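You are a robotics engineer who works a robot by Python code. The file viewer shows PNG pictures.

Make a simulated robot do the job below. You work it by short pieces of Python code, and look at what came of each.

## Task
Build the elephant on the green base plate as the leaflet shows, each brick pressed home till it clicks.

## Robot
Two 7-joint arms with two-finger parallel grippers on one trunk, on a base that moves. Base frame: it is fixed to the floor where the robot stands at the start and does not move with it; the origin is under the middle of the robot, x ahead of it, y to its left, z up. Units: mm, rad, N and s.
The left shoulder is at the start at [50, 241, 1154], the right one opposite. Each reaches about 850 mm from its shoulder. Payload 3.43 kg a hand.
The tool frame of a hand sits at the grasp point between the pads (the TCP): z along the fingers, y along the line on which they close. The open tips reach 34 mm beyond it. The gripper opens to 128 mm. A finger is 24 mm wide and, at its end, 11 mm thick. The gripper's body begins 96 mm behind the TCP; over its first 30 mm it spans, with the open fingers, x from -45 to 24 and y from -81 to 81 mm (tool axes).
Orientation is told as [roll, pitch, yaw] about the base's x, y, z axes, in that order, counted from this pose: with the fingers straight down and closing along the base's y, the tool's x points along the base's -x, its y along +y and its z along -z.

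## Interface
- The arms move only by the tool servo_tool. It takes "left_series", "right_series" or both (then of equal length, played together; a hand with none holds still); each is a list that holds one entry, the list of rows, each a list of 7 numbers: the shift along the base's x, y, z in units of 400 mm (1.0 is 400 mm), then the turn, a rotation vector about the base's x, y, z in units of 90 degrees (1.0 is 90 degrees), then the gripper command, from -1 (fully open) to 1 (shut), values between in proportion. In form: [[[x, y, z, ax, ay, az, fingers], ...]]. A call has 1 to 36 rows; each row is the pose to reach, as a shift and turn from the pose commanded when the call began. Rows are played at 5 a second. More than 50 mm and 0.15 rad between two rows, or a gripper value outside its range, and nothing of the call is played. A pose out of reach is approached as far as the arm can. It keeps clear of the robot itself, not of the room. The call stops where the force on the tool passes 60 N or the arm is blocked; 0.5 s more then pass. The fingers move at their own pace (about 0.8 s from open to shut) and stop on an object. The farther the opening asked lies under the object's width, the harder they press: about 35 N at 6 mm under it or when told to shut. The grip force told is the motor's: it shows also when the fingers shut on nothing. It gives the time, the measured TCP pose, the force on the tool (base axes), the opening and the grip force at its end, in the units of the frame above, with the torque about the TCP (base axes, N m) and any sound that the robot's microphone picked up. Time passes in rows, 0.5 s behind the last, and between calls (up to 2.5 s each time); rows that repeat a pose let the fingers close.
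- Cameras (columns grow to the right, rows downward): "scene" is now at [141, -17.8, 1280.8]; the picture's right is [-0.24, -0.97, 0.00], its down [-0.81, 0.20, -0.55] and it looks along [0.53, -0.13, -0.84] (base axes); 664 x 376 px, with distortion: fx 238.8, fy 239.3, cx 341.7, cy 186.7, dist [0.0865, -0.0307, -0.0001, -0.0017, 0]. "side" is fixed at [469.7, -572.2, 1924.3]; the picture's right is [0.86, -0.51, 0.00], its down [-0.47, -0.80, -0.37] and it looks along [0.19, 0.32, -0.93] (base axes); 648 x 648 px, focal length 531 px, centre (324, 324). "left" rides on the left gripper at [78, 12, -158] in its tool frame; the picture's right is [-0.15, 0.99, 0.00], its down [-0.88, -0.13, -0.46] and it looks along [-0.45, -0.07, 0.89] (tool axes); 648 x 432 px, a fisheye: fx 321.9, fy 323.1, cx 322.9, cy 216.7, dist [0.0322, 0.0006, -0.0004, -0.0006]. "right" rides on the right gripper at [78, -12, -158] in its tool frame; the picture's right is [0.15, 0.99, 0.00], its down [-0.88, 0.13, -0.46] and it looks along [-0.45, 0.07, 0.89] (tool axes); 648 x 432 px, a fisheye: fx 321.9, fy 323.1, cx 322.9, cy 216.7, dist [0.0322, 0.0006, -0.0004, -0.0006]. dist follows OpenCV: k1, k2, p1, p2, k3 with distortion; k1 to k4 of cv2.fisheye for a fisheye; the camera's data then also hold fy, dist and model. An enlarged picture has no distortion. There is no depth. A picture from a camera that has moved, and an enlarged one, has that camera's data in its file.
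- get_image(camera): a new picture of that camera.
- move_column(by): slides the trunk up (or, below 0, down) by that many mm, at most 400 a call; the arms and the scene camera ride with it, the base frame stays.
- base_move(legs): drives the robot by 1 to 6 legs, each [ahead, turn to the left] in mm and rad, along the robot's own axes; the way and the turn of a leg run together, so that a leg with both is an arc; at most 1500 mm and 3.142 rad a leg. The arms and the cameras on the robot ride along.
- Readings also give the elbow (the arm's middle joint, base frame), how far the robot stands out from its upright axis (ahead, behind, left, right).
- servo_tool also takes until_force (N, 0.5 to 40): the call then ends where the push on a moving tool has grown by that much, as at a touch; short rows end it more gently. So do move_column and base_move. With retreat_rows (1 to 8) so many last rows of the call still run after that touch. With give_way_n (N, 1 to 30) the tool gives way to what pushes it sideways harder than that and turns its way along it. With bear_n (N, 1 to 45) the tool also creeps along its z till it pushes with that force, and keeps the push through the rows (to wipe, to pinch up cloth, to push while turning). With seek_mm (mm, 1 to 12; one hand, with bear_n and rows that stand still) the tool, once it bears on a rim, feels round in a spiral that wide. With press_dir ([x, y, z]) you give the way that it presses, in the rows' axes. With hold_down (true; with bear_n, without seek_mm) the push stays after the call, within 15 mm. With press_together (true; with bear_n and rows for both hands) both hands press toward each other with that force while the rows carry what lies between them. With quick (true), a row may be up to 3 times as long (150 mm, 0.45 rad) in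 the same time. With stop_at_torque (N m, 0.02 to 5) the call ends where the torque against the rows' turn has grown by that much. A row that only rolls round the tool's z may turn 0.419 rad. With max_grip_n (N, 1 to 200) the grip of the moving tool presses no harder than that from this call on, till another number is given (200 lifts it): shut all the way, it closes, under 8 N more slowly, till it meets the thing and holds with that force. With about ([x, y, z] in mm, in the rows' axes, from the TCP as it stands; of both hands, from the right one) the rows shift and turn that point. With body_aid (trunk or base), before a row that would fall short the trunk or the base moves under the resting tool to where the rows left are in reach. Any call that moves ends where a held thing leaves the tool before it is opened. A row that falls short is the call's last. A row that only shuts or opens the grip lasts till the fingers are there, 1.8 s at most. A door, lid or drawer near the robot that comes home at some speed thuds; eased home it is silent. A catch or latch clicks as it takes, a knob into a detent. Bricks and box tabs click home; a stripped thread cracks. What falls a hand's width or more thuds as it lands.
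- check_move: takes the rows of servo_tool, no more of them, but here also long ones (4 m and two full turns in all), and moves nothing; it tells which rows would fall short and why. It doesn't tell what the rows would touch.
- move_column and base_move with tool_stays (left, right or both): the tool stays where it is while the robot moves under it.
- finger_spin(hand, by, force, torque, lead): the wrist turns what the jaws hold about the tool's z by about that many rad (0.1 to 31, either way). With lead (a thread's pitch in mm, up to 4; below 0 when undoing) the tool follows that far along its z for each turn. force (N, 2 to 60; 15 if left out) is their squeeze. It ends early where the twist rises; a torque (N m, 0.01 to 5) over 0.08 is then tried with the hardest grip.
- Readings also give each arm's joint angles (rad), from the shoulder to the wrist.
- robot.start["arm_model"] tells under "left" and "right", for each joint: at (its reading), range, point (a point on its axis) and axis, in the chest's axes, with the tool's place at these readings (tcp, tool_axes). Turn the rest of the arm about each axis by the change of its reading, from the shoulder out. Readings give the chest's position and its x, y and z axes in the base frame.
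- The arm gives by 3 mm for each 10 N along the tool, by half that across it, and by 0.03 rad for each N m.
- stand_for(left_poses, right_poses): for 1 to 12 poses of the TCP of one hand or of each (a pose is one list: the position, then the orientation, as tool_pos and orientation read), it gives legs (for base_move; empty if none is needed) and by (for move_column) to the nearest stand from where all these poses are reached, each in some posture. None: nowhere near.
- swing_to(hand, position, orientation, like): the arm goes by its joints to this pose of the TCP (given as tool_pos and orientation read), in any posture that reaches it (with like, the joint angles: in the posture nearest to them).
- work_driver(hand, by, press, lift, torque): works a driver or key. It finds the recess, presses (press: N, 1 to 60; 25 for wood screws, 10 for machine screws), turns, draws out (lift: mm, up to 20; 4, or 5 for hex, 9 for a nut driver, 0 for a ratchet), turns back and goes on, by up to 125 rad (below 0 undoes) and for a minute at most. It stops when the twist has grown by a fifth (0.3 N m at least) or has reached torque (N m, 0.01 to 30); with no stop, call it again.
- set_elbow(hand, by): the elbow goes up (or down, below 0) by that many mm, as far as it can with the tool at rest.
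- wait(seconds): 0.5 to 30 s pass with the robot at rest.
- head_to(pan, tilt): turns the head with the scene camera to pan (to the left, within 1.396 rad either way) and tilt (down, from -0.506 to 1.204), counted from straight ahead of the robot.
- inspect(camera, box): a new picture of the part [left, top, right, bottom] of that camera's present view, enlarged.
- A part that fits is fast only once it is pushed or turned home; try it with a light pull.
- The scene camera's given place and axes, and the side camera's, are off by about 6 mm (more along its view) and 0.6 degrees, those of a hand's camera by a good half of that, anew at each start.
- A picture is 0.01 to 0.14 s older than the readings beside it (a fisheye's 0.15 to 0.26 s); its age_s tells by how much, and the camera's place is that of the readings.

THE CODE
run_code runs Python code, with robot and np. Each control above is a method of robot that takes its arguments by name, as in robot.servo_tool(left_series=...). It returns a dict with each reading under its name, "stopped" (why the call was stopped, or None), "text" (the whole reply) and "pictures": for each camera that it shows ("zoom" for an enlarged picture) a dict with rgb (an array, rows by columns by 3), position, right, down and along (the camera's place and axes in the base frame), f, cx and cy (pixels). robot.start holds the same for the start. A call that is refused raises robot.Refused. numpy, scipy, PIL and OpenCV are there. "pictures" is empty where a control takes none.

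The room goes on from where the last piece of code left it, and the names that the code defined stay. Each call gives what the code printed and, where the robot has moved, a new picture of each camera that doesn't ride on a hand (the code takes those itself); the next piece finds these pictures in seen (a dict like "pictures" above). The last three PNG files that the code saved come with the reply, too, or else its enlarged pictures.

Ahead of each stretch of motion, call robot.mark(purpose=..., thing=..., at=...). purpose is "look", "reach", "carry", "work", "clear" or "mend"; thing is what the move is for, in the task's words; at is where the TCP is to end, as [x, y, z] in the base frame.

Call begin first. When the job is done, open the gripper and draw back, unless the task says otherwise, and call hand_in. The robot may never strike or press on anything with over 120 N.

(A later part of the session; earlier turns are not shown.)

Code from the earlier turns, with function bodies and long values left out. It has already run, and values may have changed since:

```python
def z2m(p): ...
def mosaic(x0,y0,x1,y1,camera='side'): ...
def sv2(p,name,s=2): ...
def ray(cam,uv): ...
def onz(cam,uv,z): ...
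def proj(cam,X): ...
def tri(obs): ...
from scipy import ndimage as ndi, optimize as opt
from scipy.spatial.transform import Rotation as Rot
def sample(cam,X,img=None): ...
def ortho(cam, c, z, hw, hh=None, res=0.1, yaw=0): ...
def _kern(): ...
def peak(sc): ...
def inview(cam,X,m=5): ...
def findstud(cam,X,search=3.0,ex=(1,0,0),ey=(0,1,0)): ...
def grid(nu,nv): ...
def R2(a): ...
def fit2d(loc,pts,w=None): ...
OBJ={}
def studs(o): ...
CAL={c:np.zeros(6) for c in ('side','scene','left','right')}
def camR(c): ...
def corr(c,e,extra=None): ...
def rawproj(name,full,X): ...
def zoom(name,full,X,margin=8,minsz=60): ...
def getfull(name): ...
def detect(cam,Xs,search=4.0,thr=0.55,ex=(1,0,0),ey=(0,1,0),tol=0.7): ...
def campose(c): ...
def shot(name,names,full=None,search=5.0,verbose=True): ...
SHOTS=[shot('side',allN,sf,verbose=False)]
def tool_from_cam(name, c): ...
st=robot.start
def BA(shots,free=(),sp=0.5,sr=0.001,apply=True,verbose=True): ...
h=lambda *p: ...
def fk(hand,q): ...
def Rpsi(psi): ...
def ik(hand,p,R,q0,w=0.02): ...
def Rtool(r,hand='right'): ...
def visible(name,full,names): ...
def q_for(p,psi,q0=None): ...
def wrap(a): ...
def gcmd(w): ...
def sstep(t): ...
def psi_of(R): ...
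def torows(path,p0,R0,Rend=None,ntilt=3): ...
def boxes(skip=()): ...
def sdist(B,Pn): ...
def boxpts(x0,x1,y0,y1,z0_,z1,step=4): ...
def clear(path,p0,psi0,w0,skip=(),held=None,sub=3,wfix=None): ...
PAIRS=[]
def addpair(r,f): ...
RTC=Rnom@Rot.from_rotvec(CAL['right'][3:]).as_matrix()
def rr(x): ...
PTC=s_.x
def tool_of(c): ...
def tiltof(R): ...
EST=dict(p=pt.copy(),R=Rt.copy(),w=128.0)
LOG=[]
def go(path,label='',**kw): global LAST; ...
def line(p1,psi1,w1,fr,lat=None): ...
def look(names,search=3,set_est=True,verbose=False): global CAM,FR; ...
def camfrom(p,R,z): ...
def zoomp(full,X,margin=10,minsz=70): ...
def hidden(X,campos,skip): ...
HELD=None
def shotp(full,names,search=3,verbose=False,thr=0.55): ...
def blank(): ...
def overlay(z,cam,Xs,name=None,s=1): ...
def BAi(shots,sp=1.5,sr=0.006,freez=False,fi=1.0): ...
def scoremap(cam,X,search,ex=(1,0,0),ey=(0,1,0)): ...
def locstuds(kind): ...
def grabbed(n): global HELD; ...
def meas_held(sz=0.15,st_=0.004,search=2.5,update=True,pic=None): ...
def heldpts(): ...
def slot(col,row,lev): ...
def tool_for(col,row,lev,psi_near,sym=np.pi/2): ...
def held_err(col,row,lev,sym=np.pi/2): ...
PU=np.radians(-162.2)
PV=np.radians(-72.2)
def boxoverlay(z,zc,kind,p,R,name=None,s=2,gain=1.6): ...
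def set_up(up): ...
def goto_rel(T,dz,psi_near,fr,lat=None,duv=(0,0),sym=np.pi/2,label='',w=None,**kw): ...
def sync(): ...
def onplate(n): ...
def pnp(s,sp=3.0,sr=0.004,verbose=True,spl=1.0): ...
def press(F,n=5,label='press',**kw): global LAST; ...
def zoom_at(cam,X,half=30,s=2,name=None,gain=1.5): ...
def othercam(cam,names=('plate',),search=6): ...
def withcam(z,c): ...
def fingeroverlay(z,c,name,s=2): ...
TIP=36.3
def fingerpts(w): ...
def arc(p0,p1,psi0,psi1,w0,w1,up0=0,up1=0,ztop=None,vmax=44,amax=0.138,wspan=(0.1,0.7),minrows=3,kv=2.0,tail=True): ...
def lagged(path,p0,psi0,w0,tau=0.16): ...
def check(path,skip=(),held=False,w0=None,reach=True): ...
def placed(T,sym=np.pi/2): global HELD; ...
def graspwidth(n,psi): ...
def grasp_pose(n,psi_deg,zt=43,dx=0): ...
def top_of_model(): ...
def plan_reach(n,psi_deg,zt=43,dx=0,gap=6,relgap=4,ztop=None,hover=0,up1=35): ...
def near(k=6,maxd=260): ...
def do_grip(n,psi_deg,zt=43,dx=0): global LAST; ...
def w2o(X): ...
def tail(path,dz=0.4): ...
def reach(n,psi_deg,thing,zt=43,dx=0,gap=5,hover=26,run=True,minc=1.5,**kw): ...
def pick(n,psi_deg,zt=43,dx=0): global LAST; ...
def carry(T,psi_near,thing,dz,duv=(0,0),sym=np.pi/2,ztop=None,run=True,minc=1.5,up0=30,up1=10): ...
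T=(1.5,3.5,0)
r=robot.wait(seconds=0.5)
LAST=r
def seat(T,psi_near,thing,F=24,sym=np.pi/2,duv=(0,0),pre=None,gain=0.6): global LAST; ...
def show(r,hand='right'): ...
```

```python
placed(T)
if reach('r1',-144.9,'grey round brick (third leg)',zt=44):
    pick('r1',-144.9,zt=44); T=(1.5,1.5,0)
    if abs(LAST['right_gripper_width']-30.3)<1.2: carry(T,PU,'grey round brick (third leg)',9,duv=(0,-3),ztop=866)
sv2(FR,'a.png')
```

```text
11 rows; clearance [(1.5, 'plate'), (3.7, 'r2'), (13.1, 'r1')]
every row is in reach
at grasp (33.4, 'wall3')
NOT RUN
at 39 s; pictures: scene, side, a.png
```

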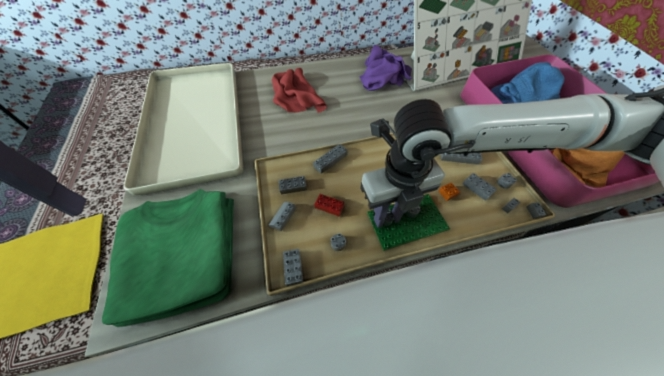

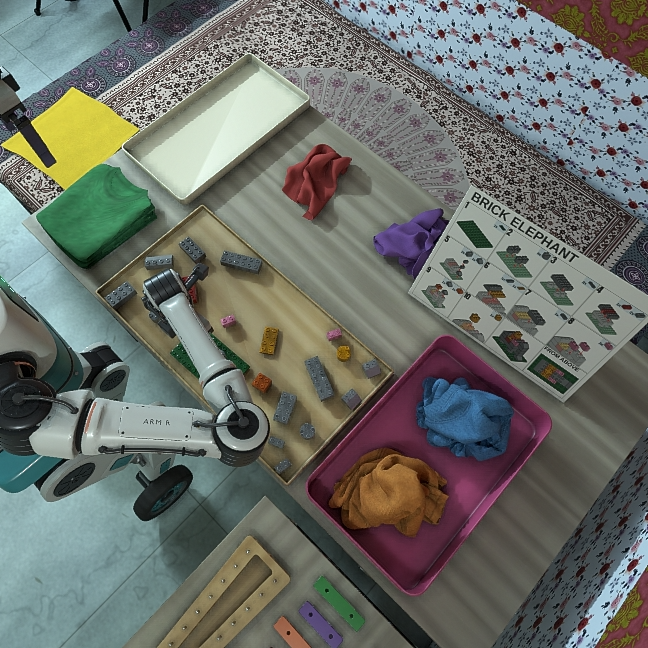

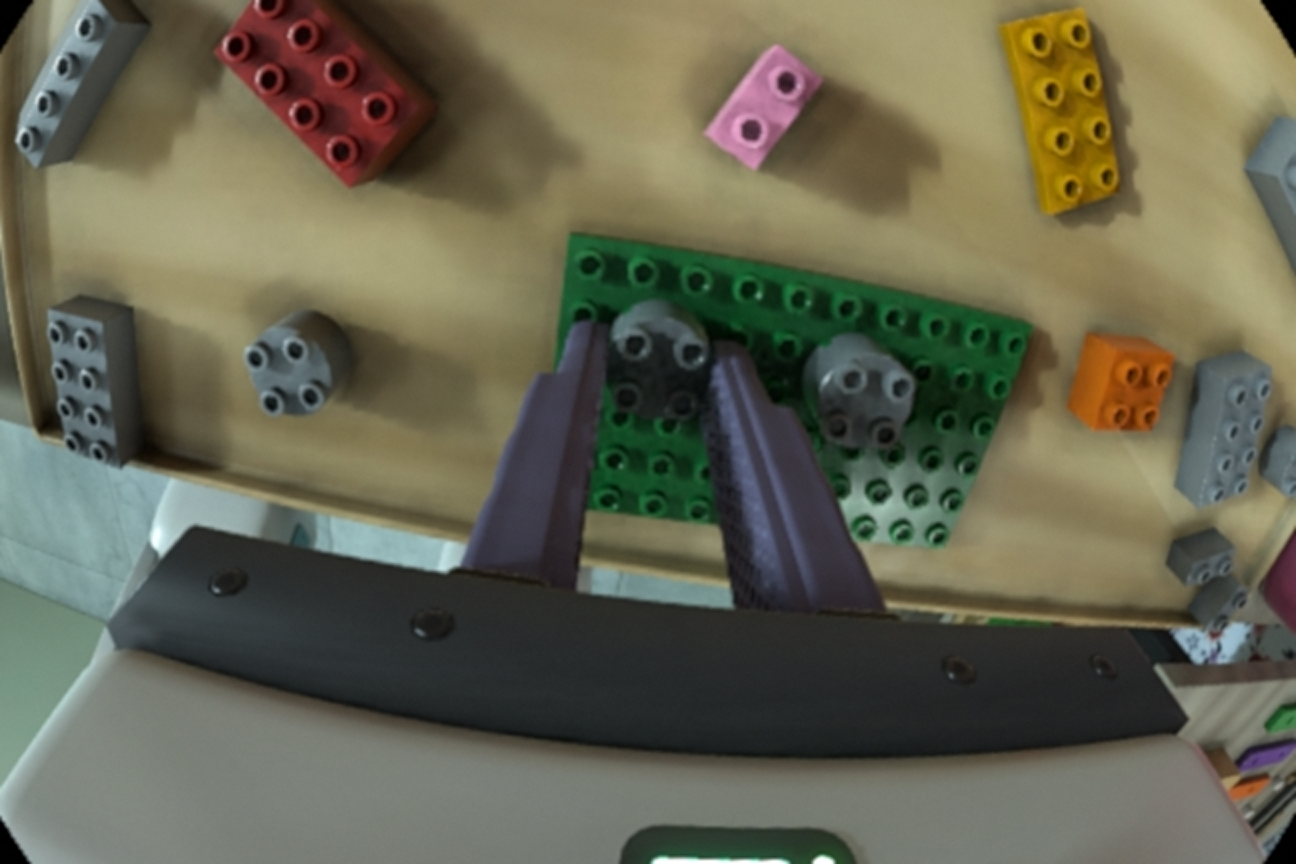

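```python
def plan_reach(n,psi_deg,zt=44,dx=0,gap=6,relgap=4,ztop=None,hover=0,up1=35):
    tgt,psi=grasp_pose(n,psi_deg,zt,dx); psi0=psi_of(EST['R']); wrel=LAST['right_gripper_width']+1.6+2*relgap; w=graspwidth(n,psi)+2*gap
    p0=EST['p'].copy(); za=ztop or top_of_model()+TIP+16
    a=arc(p0+[0,0,0.3],tgt+[0,0,hover],psi0,psi,wrel,w,up0=max(za-p0[2],15),up1=max(up1-hover,8))
    return [(p0,psi0,wrel),(p0+[0,0,0.3],psi0,wrel)]+a
def reach(n,psi_deg,thing,zt=44,dx=0,gap=5,hover=26,run=True,minc=0.8,**kw):
    path=tail(plan_reach(n,psi_deg,zt,dx,gap,hover=hover,up1=hover+10,**kw)); c,ok=check(path)
    tgt,psi=grasp_pose(n,psi_deg,zt,dx)
    print('at grasp',sdist(boxes([n]),fingerpts(path[-1][2])@Rpsi(psi).T+tgt))
    if not(run and ok and c>minc): print('NOT RUN'); return False
    robot.mark(purpose='reach',thing=thing,at=tgt.round(1).tolist())
    EST['p']=EST['p']-[0,0,0.4*max(0,LAST['right_ft_force'][2])]
    go(path,'reach'); look(near()); return True
if reach('r1',-144.9,'grey round brick (third leg)',zt=44):
    pick('r1',-144.9,zt=44); T=(1.5,1.5,0)
    if abs(LAST['right_gripper_width']-30.3)<1.2: carry(T,PU,'grey round brick (third leg)',9,duv=(0,-3),ztop=866)
sv2(FR,'a.png')
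```

```text
11 rows; clearance [(1.3, 'plate'), (3.7, 'r2'), (13.1, 'r1')]
every row is in reach
at grasp (33.4, 'wall3')
reach 11 rows time_s=41.3; tool_pos=[381.4, 35.7, 855.4]; ft_force=[0.4, 0.5, 0.4]; torque=[0.01, 0.0, -0.02]; gripper_width=41.2; grasp_force=0.1; joint angles=[1.26, 0.46, -1.51, 2.16, -1.84, 1.66, 1.35] 
pnp n 67 rms 0.092 e [1.1 2.7 2.2] [-3.4 -2.5  0.5] plate moved [-0.91 -0.01] 0.05 r2:4:0.09 plate:37:0.01 r3:4:0.06 red:8:0.00 r1:4:0.28 gA:8:0.01 p1:2:0.03
tool [382.85  36.86 855.36] psi -144.83 tilt [-0.  -0.7] | vs est [-0.86  0.03  1.7 ] -0.17 | vs read [ 1.4  1.2 -0. ]
pick move [  0.86  -0.03 -27.7 ] 0.17
pick 7 rows time_s=43.3; tool_pos=[381.5, 33.6, 826.6]; ft_force=[-0.3, -0.2, 0.7]; torque=[0.02, -0.01, 0.06]; gripper_width=30.4; grasp_force=35.1; joint angles=[1.22, 0.47, -1.56, 2.14, -1.92, 1.61, 1.32] 
pnp n 59 rms 0.045 e [0.2 1.9 1.2] [-3.3 -1.3 -0.5] plate moved [0.05 0.02] 0.01 r2:4:0.09 plate:33:0.01 r3:4:0.05 red:8:0.01 gA:8:0.01 p1:2:0.01
tool [383.51  36.45 826.66] psi -144.52 tilt [4.5 0.7] | vs est [-0.19 -0.38 -1.01] 0.14 | vs read [2.  2.9 0.1]
held 4 / 4 score 0.49 rms 0.089 change [-0.08  0.11 -0.  ] [-0.  -0.1 -6.8] p [ 0.21  0.09 43.  ] yaw -0.25 up [ 2.  -4.1]
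10 rows; clearance [(3.0, 'r2')]
every row is in reach
carry 10 rows time_s=45.5; tool_pos=[404.7, -83.2, 841.8]; ft_force=[-0.1, -0.3, 0.0]; torque=[-0.01, -0.01, -0.03]; gripper_width=30.4; grasp_force=35.2; joint angles=[1.2, 0.92, -1.49, 2.37, -1.88, 1.57, 1.38] 
pnp n 61 rms 0.071 e [2.  2.2 1.6] [-5.2  0.5  2.4] plate moved [-0.   -0.01] 0.03 r2:4:0.17 plate:29:0.05 r3:4:0.11 p1:1:0.14 red:5:0.04 yp:6:0.03 or:4:0.05 gA:8:0.01
tool [406.76 -80.17 842.27] psi -161.08 tilt [4.1 0. ] | vs est [-0.1   0.35  0.22] -0.05 | vs read [2.1 3.  0.5]
held 4 / 4 score 0.54 rms 0.117 change [-0.05  0.01  0.  ] [ 0.  -0.1  4.3] p [ 0.16  0.1  43.  ] yaw -0.0 up [ 2.1 -4.1]
brick vs seat: u -0.37 v -3.03 z 9.22 yaw -0.33 deg, lean(u,v) [-0.2  0.8] mrad
at 46 s; pictures: scene, side, a.png
```

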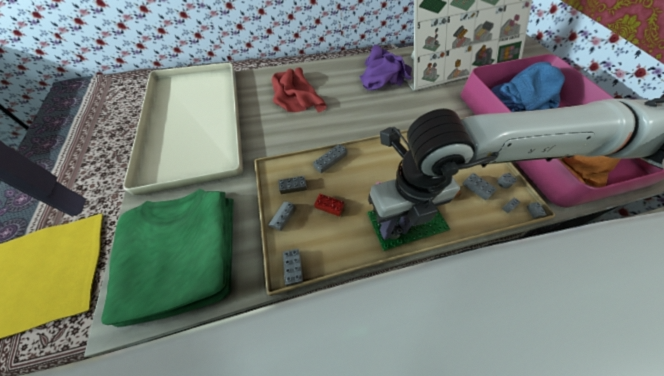

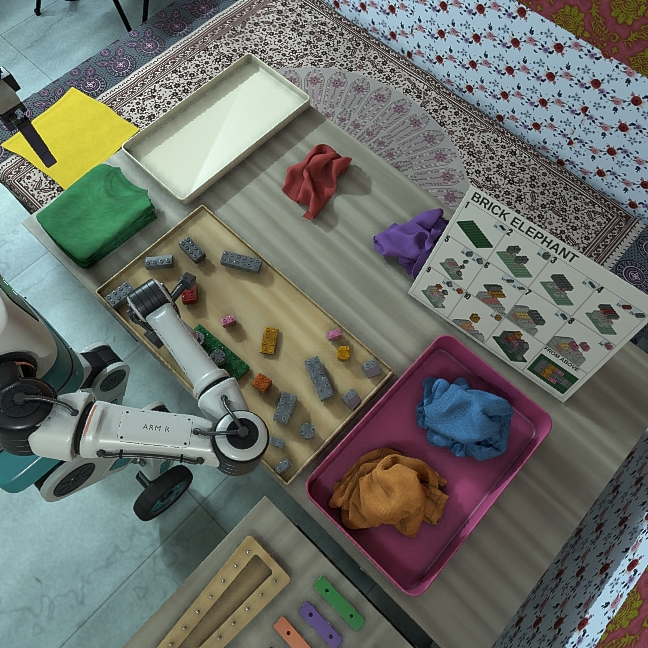

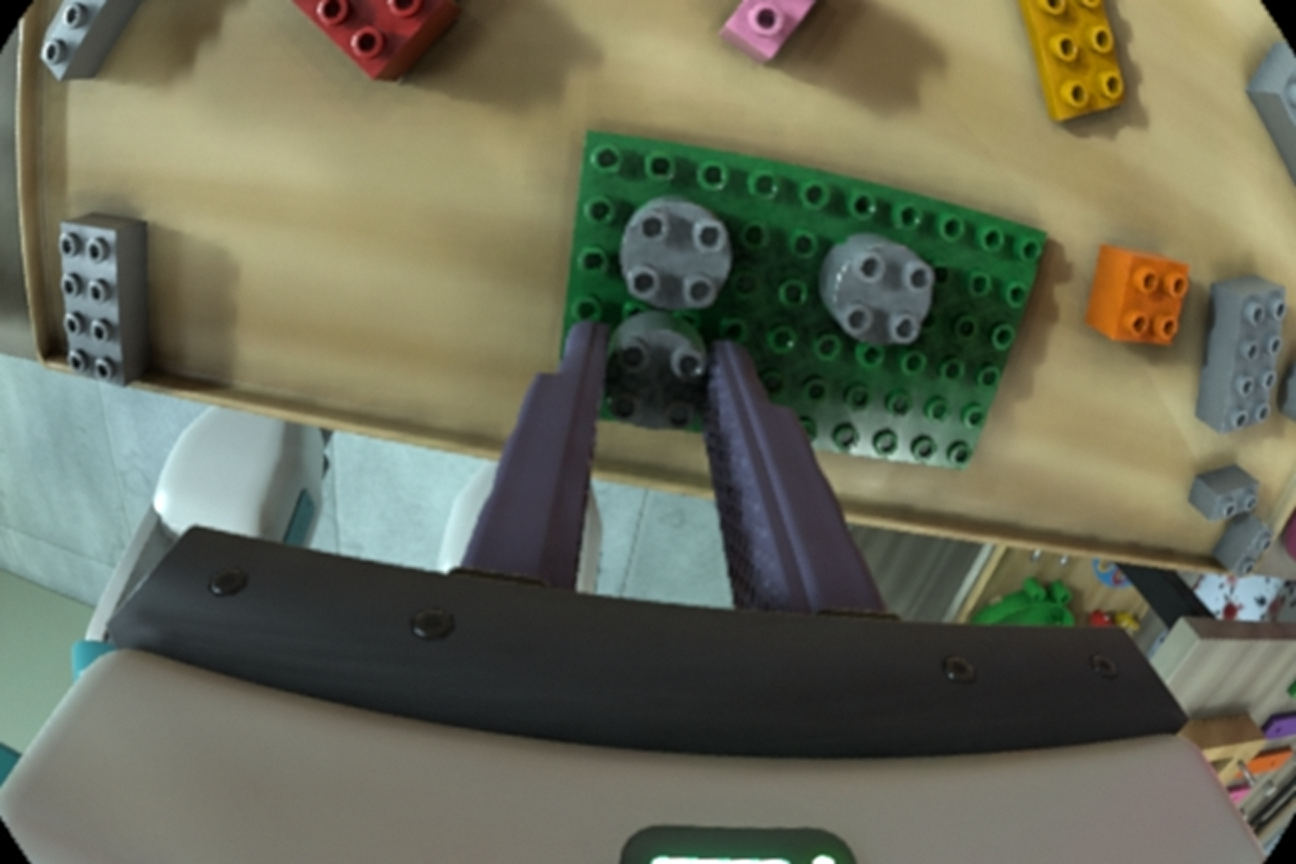

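```python
ok=seat(T,PU,'grey round brick (third leg)',duv=(0,-0.1))
if ok:
    placed(T)
    if reach('r4',-152.5,'grey round brick (fourth leg)',zt=44):
        pick('r4',-152.5,zt=44); T=(5.5,1.5,0)
        if abs(LAST['right_gripper_width']-30.3)<1.2: carry(T,PU,'grey round brick (fourth leg)',9,duv=(0,-3),ztop=868)
sv2(FR,'a.png')
```

```text
time_s=48.4; tool_pos=[409.1, -83.1, 832.9]; ft_force=[-0.3, 0.8, 3.4]; torque=[0.02, -0.02, 0.03]; gripper_width=30.4; grasp_force=35.2; joint angles=[1.18, 0.92, -1.5, 2.35, -1.91, 1.56, 1.36] | STOP: stopped in row 12 (right hand): the force on the tool changed by as much as
  extra {'heard': 'click'}
pnp n 61 rms 0.058 e [ 2.2  1.3 -0.6] [-3.7 -0.   1.3] plate moved [ 0.63 -0.59] -0.57 r2:4:0.09 plate:29:0.03 r3:4:0.10 p1:1:0.11 red:5:0.03 yp:6:0.02 or:4:0.07 gA:8:0.02
tool [410.79 -79.94 832.88] psi -161.04 tilt [5.6 0.3] | vs est [ 1.16 -0.38 -0.49] -0.29 | vs read [ 1.7  3.2 -0. ]
held 4 / 4 score 0.66 rms 0.116 change [-0.03  0.01  0.  ] [ 0.  -0.1  0.5] p [ 0.13  0.11 43.  ] yaw 0.02 up [ 2.2 -4.1]
brick vs seat: u 0.08 v -0.05 z -0.17 yaw 0.25 deg, lean(u,v) [1.3 0.6] mrad
HEARD click OK
16 rows; clearance [(2.1, 'plate'), (3.8, 'r1'), (14.7, 'r3'), (22.1, 'or'), (20.8, 'gC'), (20.5, 'r4'), (19.8, 'gC'), (13.1, 'r4')]
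every row is in reach
at grasp (6.4, 'wall2')
reach 16 rows time_s=51.6; tool_pos=[549.3, -373.2, 855.0]; ft_force=[0.3, -0.2, -0.3]; torque=[-0.01, -0.01, -0.01]; gripper_width=42.4; grasp_force=0.0; joint angles=[1.14, 1.57, -1.34, 1.82, -1.62, 1.37, 0.04] 
pnp n 25 rms 0.032 e [3.1 2.5 1.6] [-4.8  1.2  1.4] plate moved [0. 0.] 0.0 L2:8:0.02 sB:2:0.05 r4:3:0.06 gC:8:0.01 or:4:0.04
tool [ 550.82 -370.01  855.8 ] psi -152.29 tilt [-2.5 -3.8] | vs est [-0.3   0.8   2.14] 0.07 | vs read [1.5 3.2 0.8]
pick move [  0.3   -0.8  -28.14] -0.07
pick 7 rows time_s=53.7; tool_pos=[548.8, -373.4, 826.0]; ft_force=[-0.3, -0.3, -1.0]; torque=[-0.01, 0.01, 0.04]; gripper_width=30.2; grasp_force=34.0; joint angles=[1.09, 1.54, -1.37, 1.78, -1.63, 1.3, 0.03] 
pnp n 20 rms 0.027 e [ 2.5  2.2 -0.2] [-5.8 -0.4  1.4] plate moved [0. 0.] 0.0 L2:7:0.01 sB:1:0.06 gC:8:0.02 or:4:0.05
tool [ 550.97 -371.4   826.15] psi -152.3 tilt [5.2 5.7] | vs est [-0.15 -0.59 -1.51] 0.06 | vs read [2.2 2.  0.2]
held 2 / 4 score 0.59 rms 0.015 change [ 0.1   0.25 -0.  ] [-0.   0.  -3.8] p [ 0.63  0.11 42.49] yaw -0.16 up [-2.6 -7.2]
14 rows; clearance [(10.9, 'wall2'), (15.6, 'gC'), (20.4, 'or'), (2.8, 'r3')]
every row is in reach
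carry 14 rows time_s=56.6; tool_pos=[426.0, -145.3, 841.7]; ft_force=[0.3, -0.6, -0.1]; torque=[0.0, 0.0, 0.01]; gripper_width=30.2; grasp_force=34.6; joint angles=[1.15, 1.17, -1.44, 2.38, -1.87, 1.5, 1.15] 
pnp n 58 rms 0.055 e [1.7 1.7 1.1] [-4.1  0.6  2.1] plate moved [-0.61 -0.11] 0.52 r3:4:0.11 plate:29:0.02 r2:4:0.05 r1:4:0.07 yp:3:0.01 or:4:0.02 gC:8:0.02 t1:2:0.00
tool [ 427.62 -142.27  842.  ] psi -161.35 tilt [5.7 2.3] | vs est [-0.57 -0.67  0.45] 0.13 | vs read [1.6 3.  0.3]
held 4 / 4 score 0.61 rms 0.107 change [-0.2   0.06  0.  ] [ 0.  -0.1  0.3] p [ 0.43  0.17 42.49] yaw -0.15 up [-2.6 -7.2]
brick vs seat: u 0.48 v -3.39 z 9.45 yaw -0.40 deg, lean(u,v) [-1.1 -2.2] mrad
at 57 s; pictures: scene, side, a.png
```

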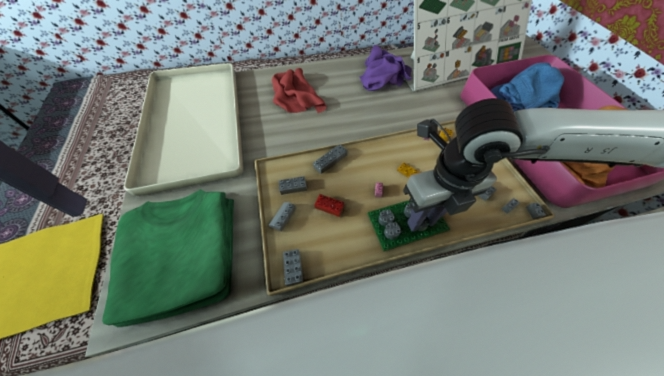

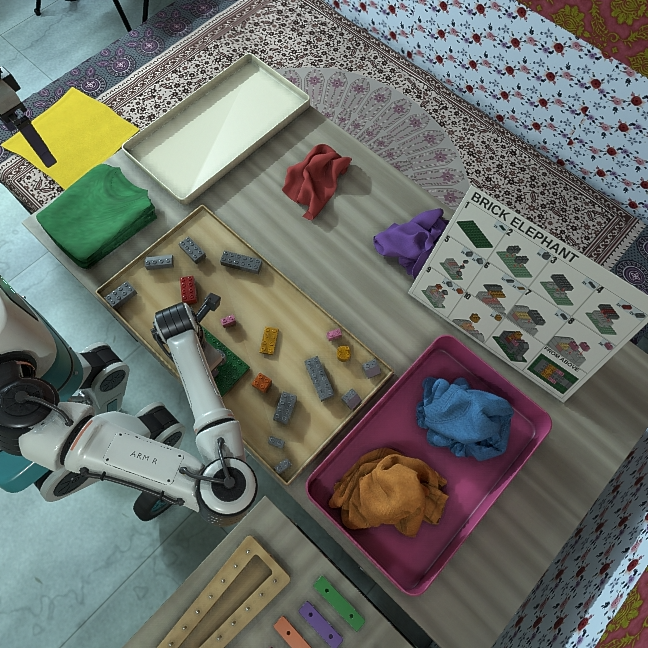

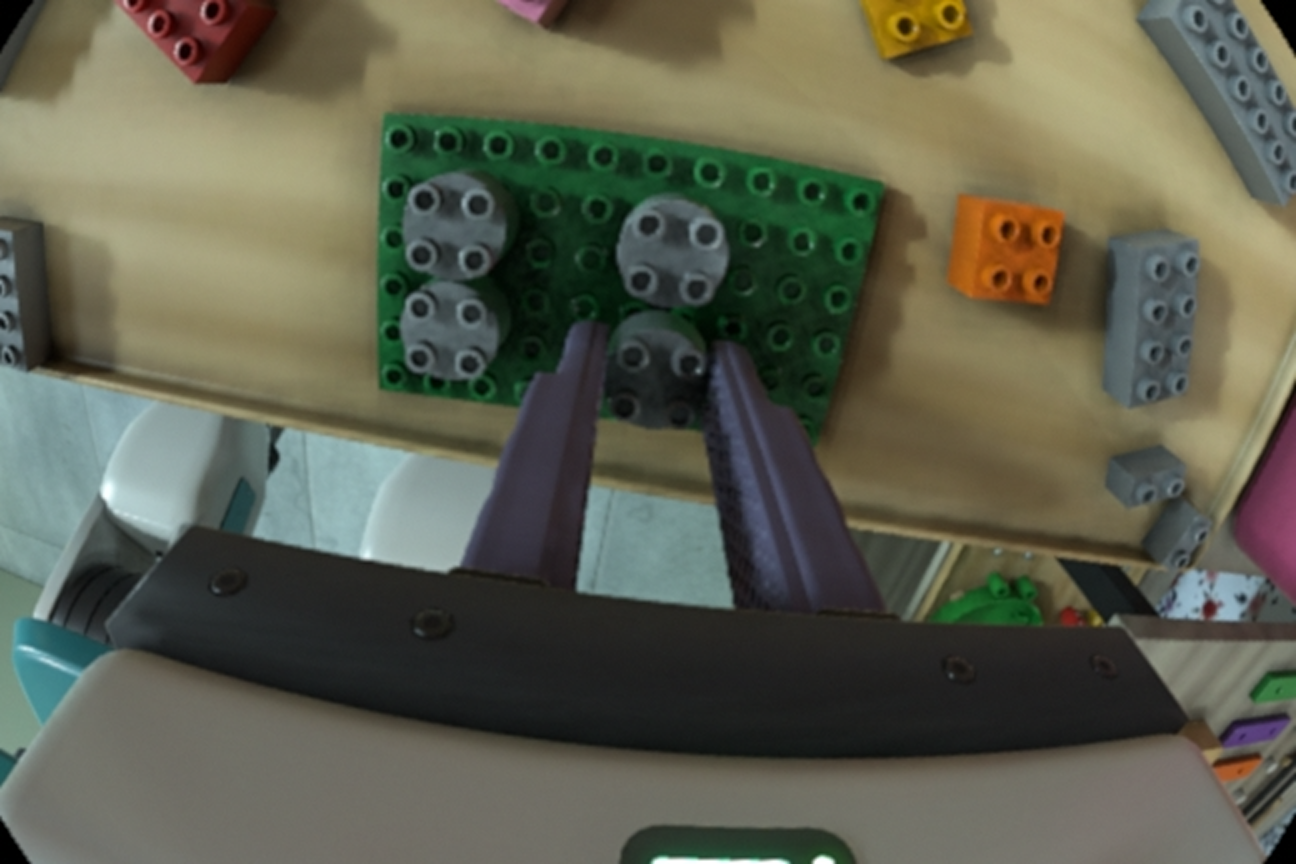

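```python
def pick(n,psi_deg,zt=44,dx=0,lag=1.0,gain=0.55):
    tgt,psi=grasp_pose(n,psi_deg,zt,dx); w=graspwidth(n,psi); wc=max(w-12,0); w0=EST['w']
    print('pick move',(tgt-EST['p']).round(2),np.degrees(psi-psi_of(EST['R'])).round(2))
    EST['p']=EST['p']-[0,0,lag]
    Rend=np.r_[tiltof(EST['R'])/1000*(1-gain),0]
    path=line(tgt,psi,w0,[0.15,0.5,0.82,0.96,1],[0.7,1,1,1,1])+[(tgt,psi,wc),(tgt,psi,wc)]
    go(path,'pick',Rend=Rend)
    look([m for m in near() if m!=n]); grabbed(n); meas_held(st_=0.0005,sz=0.02)
    return abs(LAST['right_gripper_width']-(w-1.4))<1.5
ok=seat(T,PU,'grey round brick (fourth leg)',duv=(0,-0.1))
if ok:
    placed(T)
    if reach('L1',-45.9,'first grey 2x6 brick',zt=44):
        T=(3.5,3.5,19.2)
        if pick('L1',-45.9): carry(T,PV,'first grey 2x6 brick',9,sym=np.pi,ztop=880)
sv2(FR,'a.png')
```

```text
time_s=59.5; tool_pos=[430.2, -142.7, 831.9]; ft_force=[0.9, 0.1, 3.5]; torque=[-0.07, -0.05, 0.03]; gripper_width=30.2; grasp_force=34.4; joint angles=[1.13, 1.15, -1.44, 2.35, -1.89, 1.49, 1.13] | STOP: stopped in row 12 (right hand): the force on the tool changed by as much as
  extra {'heard': 'click'}
pnp n 58 rms 0.059 e [ 2.8  1.9 -0.2] [-4.3 -0.4  2.4] plate moved [0.96 0.36] 0.04 r3:4:0.13 plate:28:0.03 r2:4:0.07 r1:4:0.05 yp:4:0.02 or:4:0.03 gC:8:0.02 t1:2:0.05
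tool [ 431.56 -140.43  832.28] psi -160.75 tilt [5.2 0.6] | vs est [0.93 0.32 0.08] 0.2 | vs read [1.4 2.3 0.4]
held 4 / 4 score 0.78 rms 0.097 change [-0.02  0.02  0.  ] [ 0.  -0.1 -0.1] p [ 0.41  0.19 42.49] yaw -0.15 up [-2.5 -7.2]
brick vs seat: u 0.10 v -0.05 z -0.28 yaw 0.16 deg, lean(u,v) [-2.1 -3.6] mrad
HEARD click OK
23 rows; clearance [(1.5, 'plate'), (3.8, 'r4'), (12.1, 'r3'), (13.9, 'r4'), (15.4, 'r3'), (15.5, 'r2'), (21.5, 'p1'), (13.1, 'L1')]
every row is in reach
at grasp (6.3, 'wall1')
reach 23 rows time_s=64.2; tool_pos=[612.7, 60.8, 854.7]; ft_force=[0.1, -0.1, -0.3]; torque=[-0.01, -0.01, -0.04]; gripper_width=41.2; grasp_force=0.0; joint angles=[1.4, 0.33, -1.49, 1.27, -1.74, 1.54, -1.13] 
pnp n 59 rms 0.067 e [-1.5  1.8  1.5] [ 1.7 -4.6  0.1] plate moved [-0.11 -0.09] -0.01 r2:3:0.03 plate:26:0.00 r3:4:0.14 gB:4:0.06 L1:12:0.01 red:8:0.01 p1:2:0.06
tool [613.04  63.9  855.72] psi -46.0 tilt [-5.2 -7.5] | vs est [-2.1   0.61  2.06] -0.12 | vs read [0.3 3.1 1. ]
pick move [  2.1   -0.61 -28.06] 0.12
pick 7 rows time_s=66.3; tool_pos=[615.3, 59.3, 827.2]; ft_force=[-0.6, 0.2, 0.9]; torque=[0.0, 0.0, 0.0]; gripper_width=30.3; grasp_force=35.3; joint angles=[1.35, 0.33, -1.51, 1.23, -1.76, 1.49, -1.16] 
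pnp n 13 rms 0.015 e [-1.4  2.3  0.2] [ 0.7 -3.5  2.4] plate moved [0. 0.] 0.0 gB:3:0.01 red:8:0.00 p1:2:0.00
tool [615.91  62.63 827.24] psi -46.06 tilt [3.7 1.4] | vs est [ 0.78 -0.65 -0.42] -0.18 | vs read [0.6 3.3 0. ]
held 12 / 12 score 0.74 rms 0.07 change [ 0.09  0.36 -0.01] [-0.  -0.6 -0.9] p [ 0.94  0.18 43.57] yaw 179.77 up [4.2 1.5]
13 rows; clearance [(4.5, 'wall1'), (4.4, 'r2')]
every row is in reach
carry 13 rows time_s=69.0; tool_pos=[451.9, -103.4, 862.1]; ft_force=[0.1, 0.6, 1.0]; torque=[-0.01, 0.02, 0.06]; gripper_width=30.3; grasp_force=34.7; joint angles=[1.28, 0.99, -1.46, 2.26, -1.78, 1.57, -0.38] 
pnp n 30 rms 0.084 e [-0.4  2.8  2.6] [ 0.5 -6.6  0.2] plate moved [-0.07  0.12] -0.09 r1:4:0.10 plate:16:0.05 p1:2:0.08 red:5:0.01 yp:3:0.03
tool [ 451.03 -100.31  862.88] psi -70.84 tilt [-0.8 -2.4] | vs est [-0.65  0.29  1.06] 0.17 | vs read [-0.9  3.1  0.8]
held 12 / 12 score 0.82 rms 0.057 change [ 0.05 -0.06 -0.01] [-0.  -0.5  0.7] p [ 0.99  0.12 43.56] yaw 179.81 up [4.8 1.5]
brick vs seat: u -0.17 v -0.57 z 10.07 yaw 0.21 deg, lean(u,v) [-6.4 -0.5] mrad
at 69 s; pictures: scene, side, a.png
```

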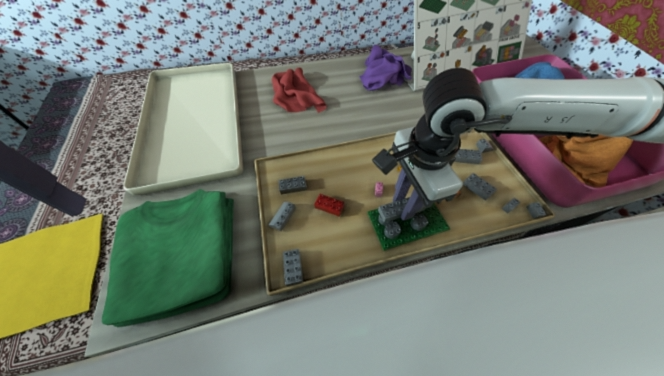

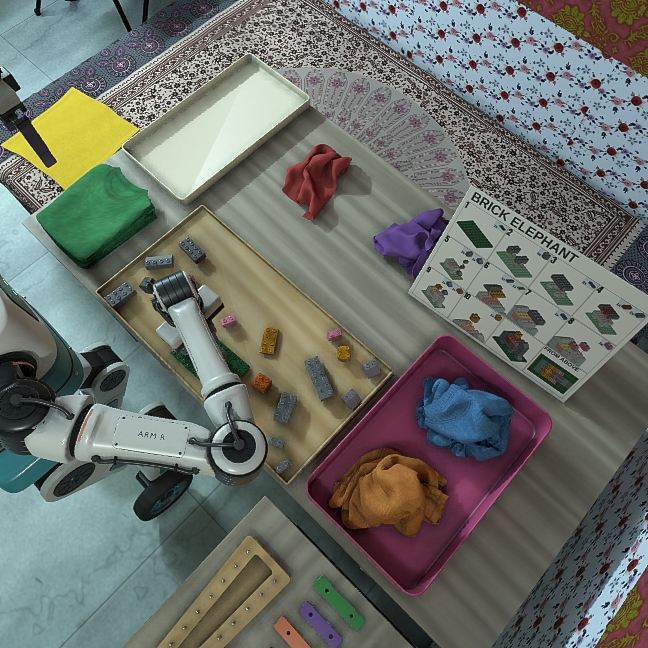

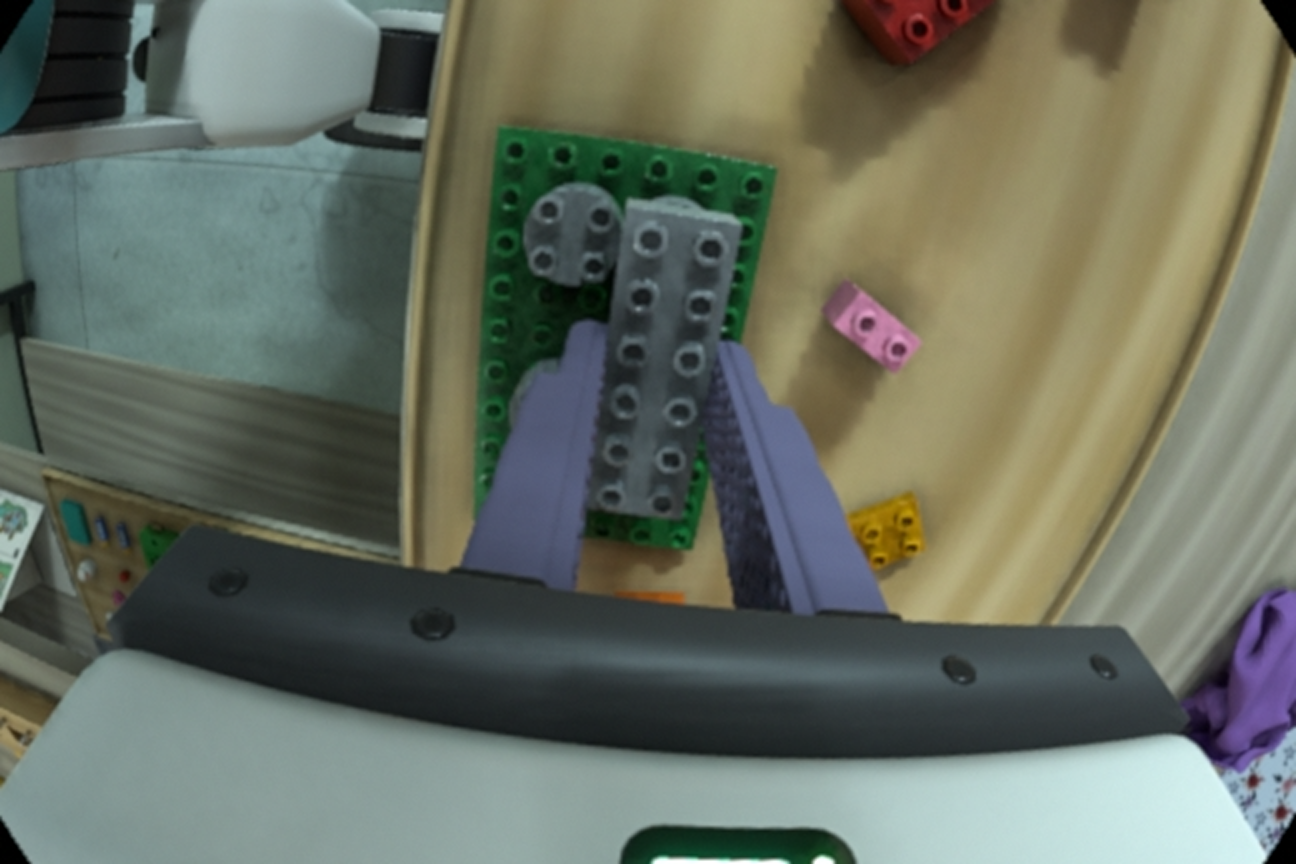

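```python
ok=seat(T,PV,'first grey 2x6 brick',F=32,sym=np.pi); sv2(FR,'a.png')
```

```text
time_s=72.2; tool_pos=[452.8, -102.7, 851.8]; ft_force=[0.6, -0.7, 3.4]; torque=[0.07, 0.0, -0.02]; gripper_width=30.3; grasp_force=35.3; joint angles=[1.25, 1.0, -1.47, 2.25, -1.8, 1.54, -0.38] | STOP: stopped in row 13 (right hand): the force on the tool changed by as much as
  extra {'heard': 'click'}
pnp n 30 rms 0.06 e [-0.4  0.8  0.2] [ 2.6 -7.1  1.6] plate moved [1.69 0.72] -0.11 r1:4:0.04 plate:16:0.03 p1:2:0.08 red:5:0.01 yp:3:0.02
tool [ 453.36 -100.13  852.47] psi -71.23 tilt [ 9.4 -4.8] | vs est [ 1.67  0.31 -0.11] -0.18 | vs read [0.6 2.6 0.7]
held 12 / 12 score 0.81 rms 0.066 change [-0.    0.03 -0.01] [ 0.  -0.6  0.8] p [ 0.98  0.15 43.54] yaw 179.85 up [5.3 1.5]
brick vs seat: u 0.13 v 0.11 z -0.32 yaw -0.11 deg, lean(u,v) [ 1.9 -6. ] mrad
HEARD click OK
at 72 s; pictures: scene, side, a.png
```

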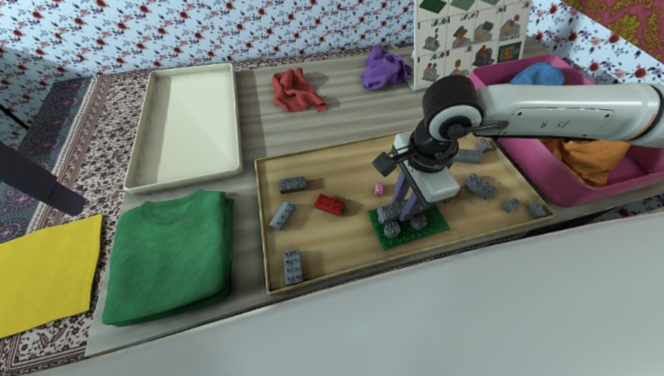

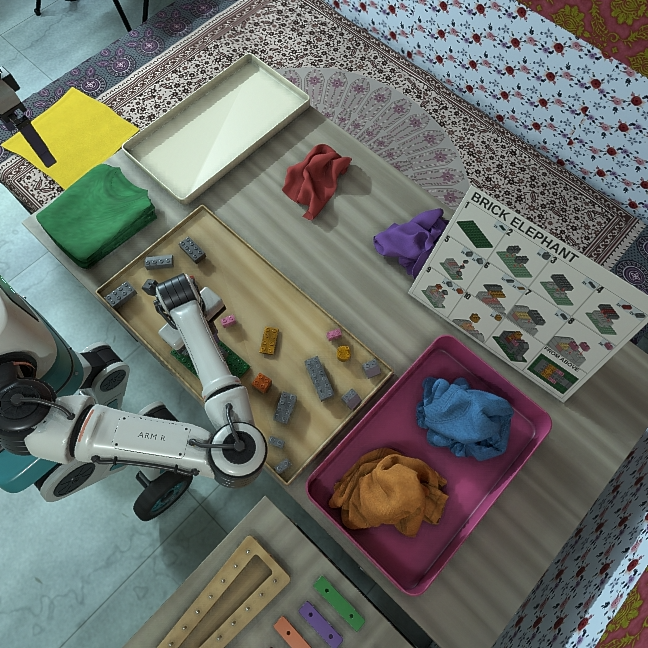

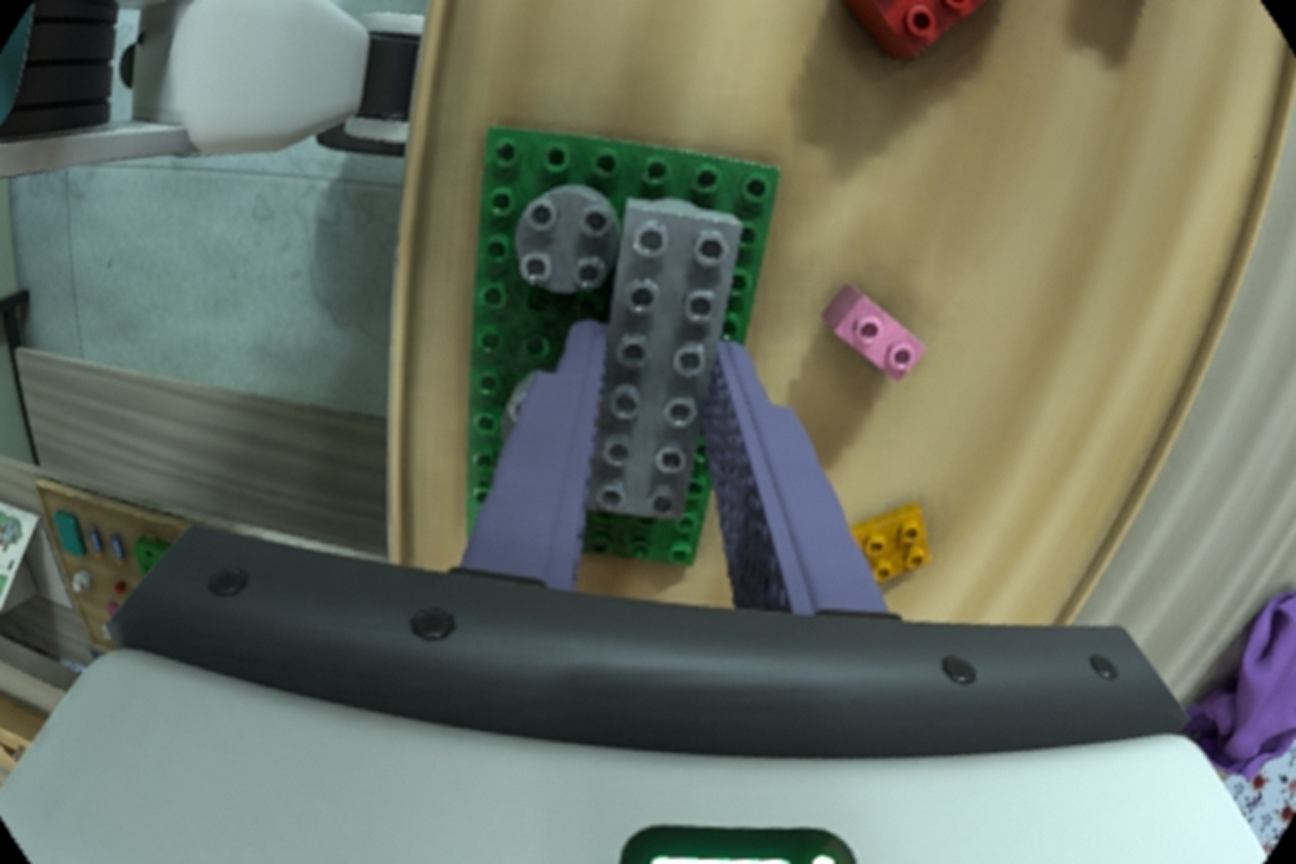

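```python
placed(T)
E=np.array([camR(s['pose']).T@s['extra'][3:6] for s in SHOTS[8:] if len(s['obs'])>20 and 'extra' in s]); print(len(E),(E.mean(0)*1000).round(1),(E.std(0)*1000).round(1))
camp=EST['p']+EST['R']@PTC; camRw=EST['R']@RTC
CAL['right'][3:]+=E.mean(0)
Rnom=np.mean([b for a,b in PAIRS],0); u_,_,vt=np.linalg.svd(Rnom); Rnom=u_@vt
RTC=Rnom@Rot.from_rotvec(CAL['right'][3:]).as_matrix()
s_=opt.least_squares(rr,[78,-12,-158.]); PTC=s_.x; print('cam in tool',PTC.round(2),s_.fun.round(2))
EST['R']=camRw@RTC.T; EST['p']=camp-EST['R']@PTC; print(EST['p'],tiltof(EST['R']),tiltof(Rtool(LAST)))
print('plate',OBJ['plate'])
if reach('L2',-187.5,'second grey 2x6 brick',zt=44,gap=5):
    T=(3.5,1.5,19.2)
    if pick('L2',-187.5): carry(T,PU,'second grey 2x6 brick',9,duv=(0,-3.5),sym=np.pi,ztop=892)
sv2(FR,'a.png')
```

```text
26 [-2.5  4.   0.6] [1.7 1.1 1.1]
cam in tool [  70.88  -15.02 -149.3 ] [ 0.1   0.1  -0.09 -0.43  0.18  0.19 -0.18  0.14]
[ 453.55090213 -100.16086665  852.52187657] [11.4 -0.8] [10.8 -0.6]
plate {'kind': 'plate', 'x': np.float64(443.34254592338476), 'y': np.float64(-118.99255926994083), 'yaw': np.float64(-1.2386268138151606), 'zb': np.float64(783.6607096173591)}
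23 rows; clearance [(3.7, 'L1'), (13.1, 'L2')]
every row is in reach
at grasp (14.4, 'sB')
reach 23 rows time_s=76.9; tool_pos=[629.1, -285.6, 853.8]; ft_force=[0.2, 0.0, 0.4]; torque=[0.01, 0.01, -0.01]; gripper_width=106.2; grasp_force=0.0; joint angles=[1.22, 1.19, -1.32, 1.56, -1.69, 1.49, 0.75] 
pnp n 26 rms 0.057 e [1.8 1.7 0.8] [ 0.4 -0.5  0.7] plate moved [0. 0.] 0.0 ry:4:0.03 sA:1:0.06 p2:2:0.04 L2:12:0.01 sB:2:0.20 gC:5:0.01
tool [ 631.44 -282.77  855.35] psi -187.24 tilt [9.7 6.2] | vs est [ 0.11 -0.49  1.69] 0.23 | vs read [2.3 2.8 1.6]
pick move [ -0.11   0.49 -27.69] -0.23
pick 7 rows time_s=78.9; tool_pos=[628.8, -284.2, 827.8]; ft_force=[0.1, -0.5, -0.4]; torque=[-0.01, 0.02, -0.03]; gripper_width=94.5; grasp_force=35.1; joint angles=[1.18, 1.18, -1.34, 1.54, -1.72, 1.43, 0.76] 
pnp n 10 rms 0.048 e [3.2 1.8 0.4] [-0.4 -0.1 -0.8] plate moved [0. 0.] 0.0 ry:4:0.00 p2:2:0.03 sB:1:0.12 gC:1:0.15 yp:2:0.00
tool [ 631.24 -282.13  827.46] psi -187.6 tilt [1.7 1.2] | vs est [-0.09  0.16 -0.2 ] -0.14 | vs read [ 2.4  2.1 -0.3]
held 12 / 12 score 0.71 rms 0.066 change [-0.04 -0.24  0.01] [ 0.2 -0.   1.6] p [ 0.14 -0.03 43.81] yaw -90.05 up [-1.4 -1.4]
15 rows; clearance [(14.6, 'sB'), (2.2, 'L1')]
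every row is in reach
carry 15 rows time_s=82.1; tool_pos=[418.6, -112.2, 862.0]; ft_force=[0.2, -0.3, 0.5]; torque=[0.0, 0.0, -0.02]; gripper_width=94.5; grasp_force=35.1; joint angles=[1.23, 1.04, -1.43, 2.39, -1.8, 1.59, 1.27] 
pnp n 60 rms 0.048 e [2.1 2.  1. ] [-0.9 -0.2 -0.3] plate moved [-1.74 -0.22] -0.09 L1:12:0.01 plate:17:0.02 yp:5:0.01 red:6:0.06 or:4:0.02 gC:8:0.01 gA:8:0.05
tool [ 419.91 -110.41  863.34] psi -161.0 tilt [ 4.2 -0.3] | vs est [ 0.26 -0.07  1.27] 0.02 | vs read [1.3 1.8 1.3]
held 12 / 12 score 0.83 rms 0.062 change [0.   0.04 0.01] [-0.  -0.2 -1.1] p [ 0.14  0.01 43.81] yaw -90.11 up [-1.2 -1.4]
brick vs seat: u 0.47 v -1.45 z 10.26 yaw 0.17 deg, lean(u,v) [ 2.4 -2.9] mrad
at 82 s; pictures: scene, side, a.png
```

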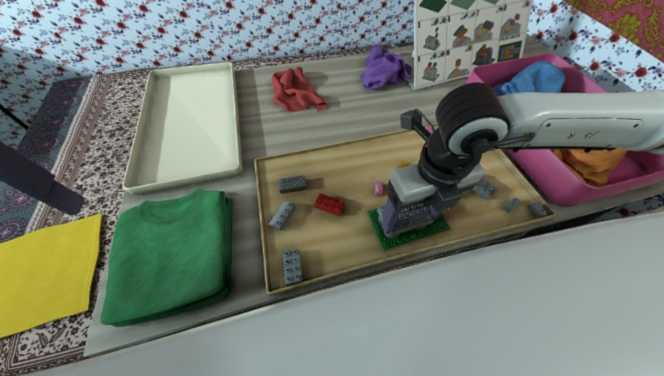

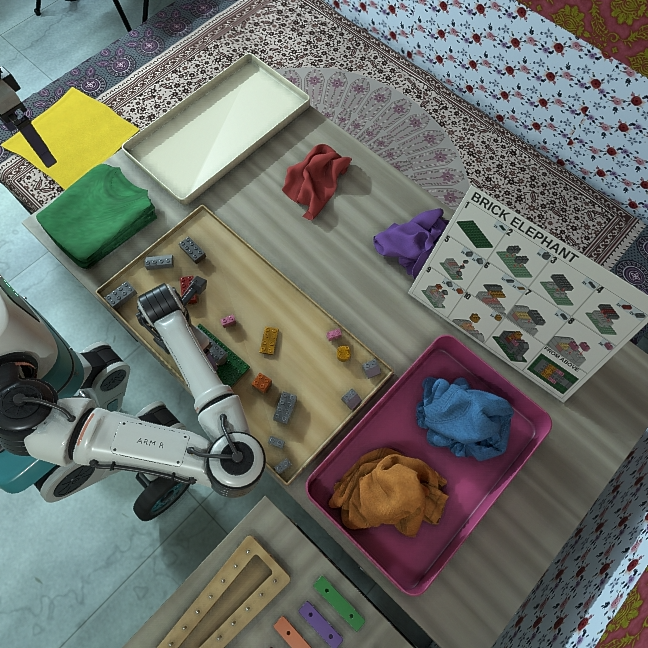

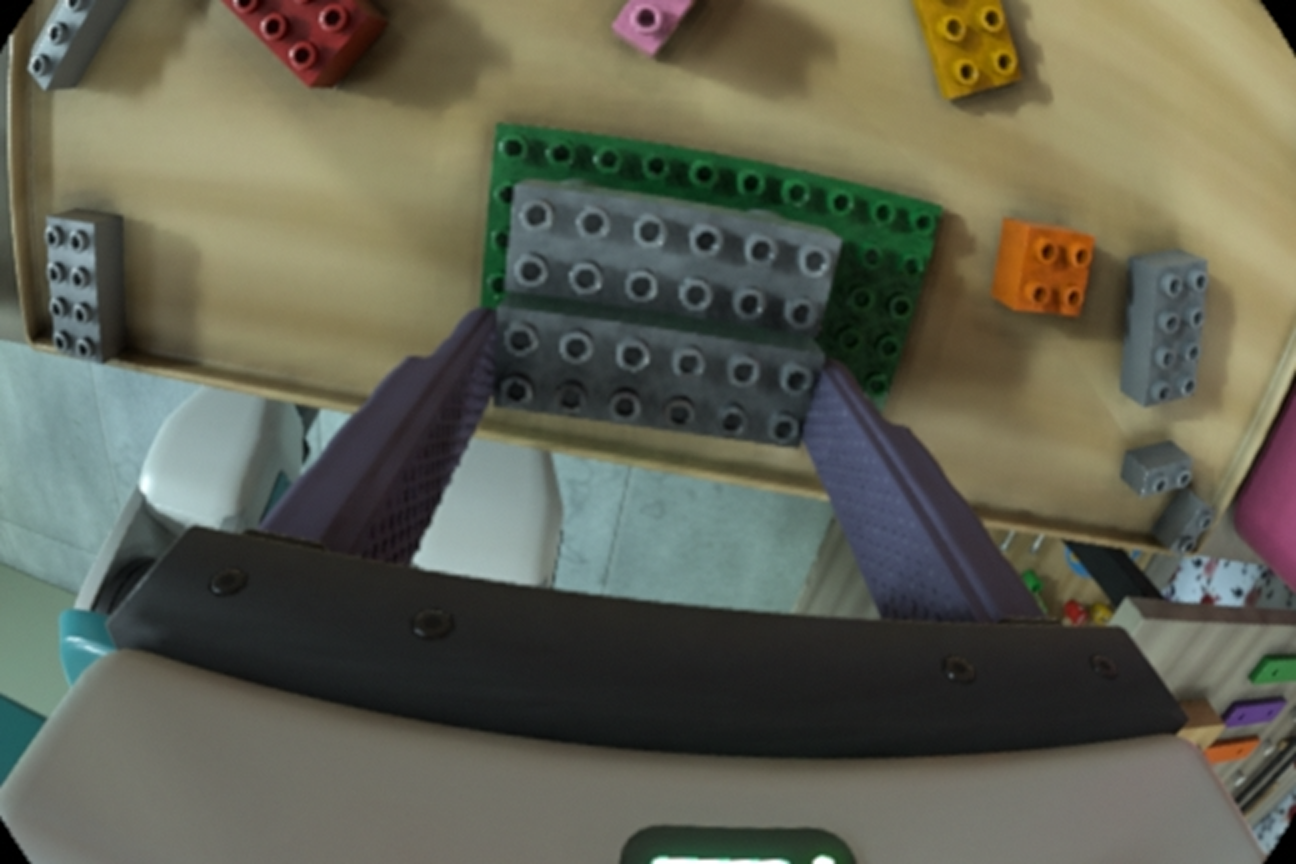

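```python
ok=seat(T,PU,'second grey 2x6 brick',F=30,sym=np.pi,duv=(0,-0.1)); sv2(FR,'a.png')
```

```text
time_s=85.1; tool_pos=[420.7, -111.0, 852.6]; ft_force=[0.6, 1.0, 3.2]; torque=[-0.07, 0.04, 0.03]; gripper_width=94.5; grasp_force=34.5; joint angles=[1.2, 1.03, -1.44, 2.37, -1.83, 1.58, 1.26] | STOP: stopped in row 13 (right hand): the force on the tool changed by as much as
  extra {'heard': 'click'}
pnp n 60 rms 0.049 e [1.7 1.9 1.2] [-0.1  0.5  1. ] plate moved [0.56 0.44] 0.17 L1:12:0.02 plate:16:0.02 p1:1:0.11 yp:5:0.02 red:6:0.03 or:4:0.04 gC:8:0.01 gA:8:0.03
tool [ 421.52 -109.18  852.93] psi -160.95 tilt [ 2.9 -1.4] | vs est [ 0.44  0.26 -1.01] 0.22 | vs read [0.8 1.8 0.3]
held 12 / 12 score 0.82 rms 0.057 change [-0.02  0.01  0.01] [-0.  -0.2  0.1] p [ 0.12  0.02 43.82] yaw -90.11 up [-1.1 -1.4]
brick vs seat: u 0.10 v -0.14 z -0.15 yaw 0.04 deg, lean(u,v) [ 0.9 -3.4] mrad
HEARD click OK
at 85 s; pictures: scene, side, a.png
```

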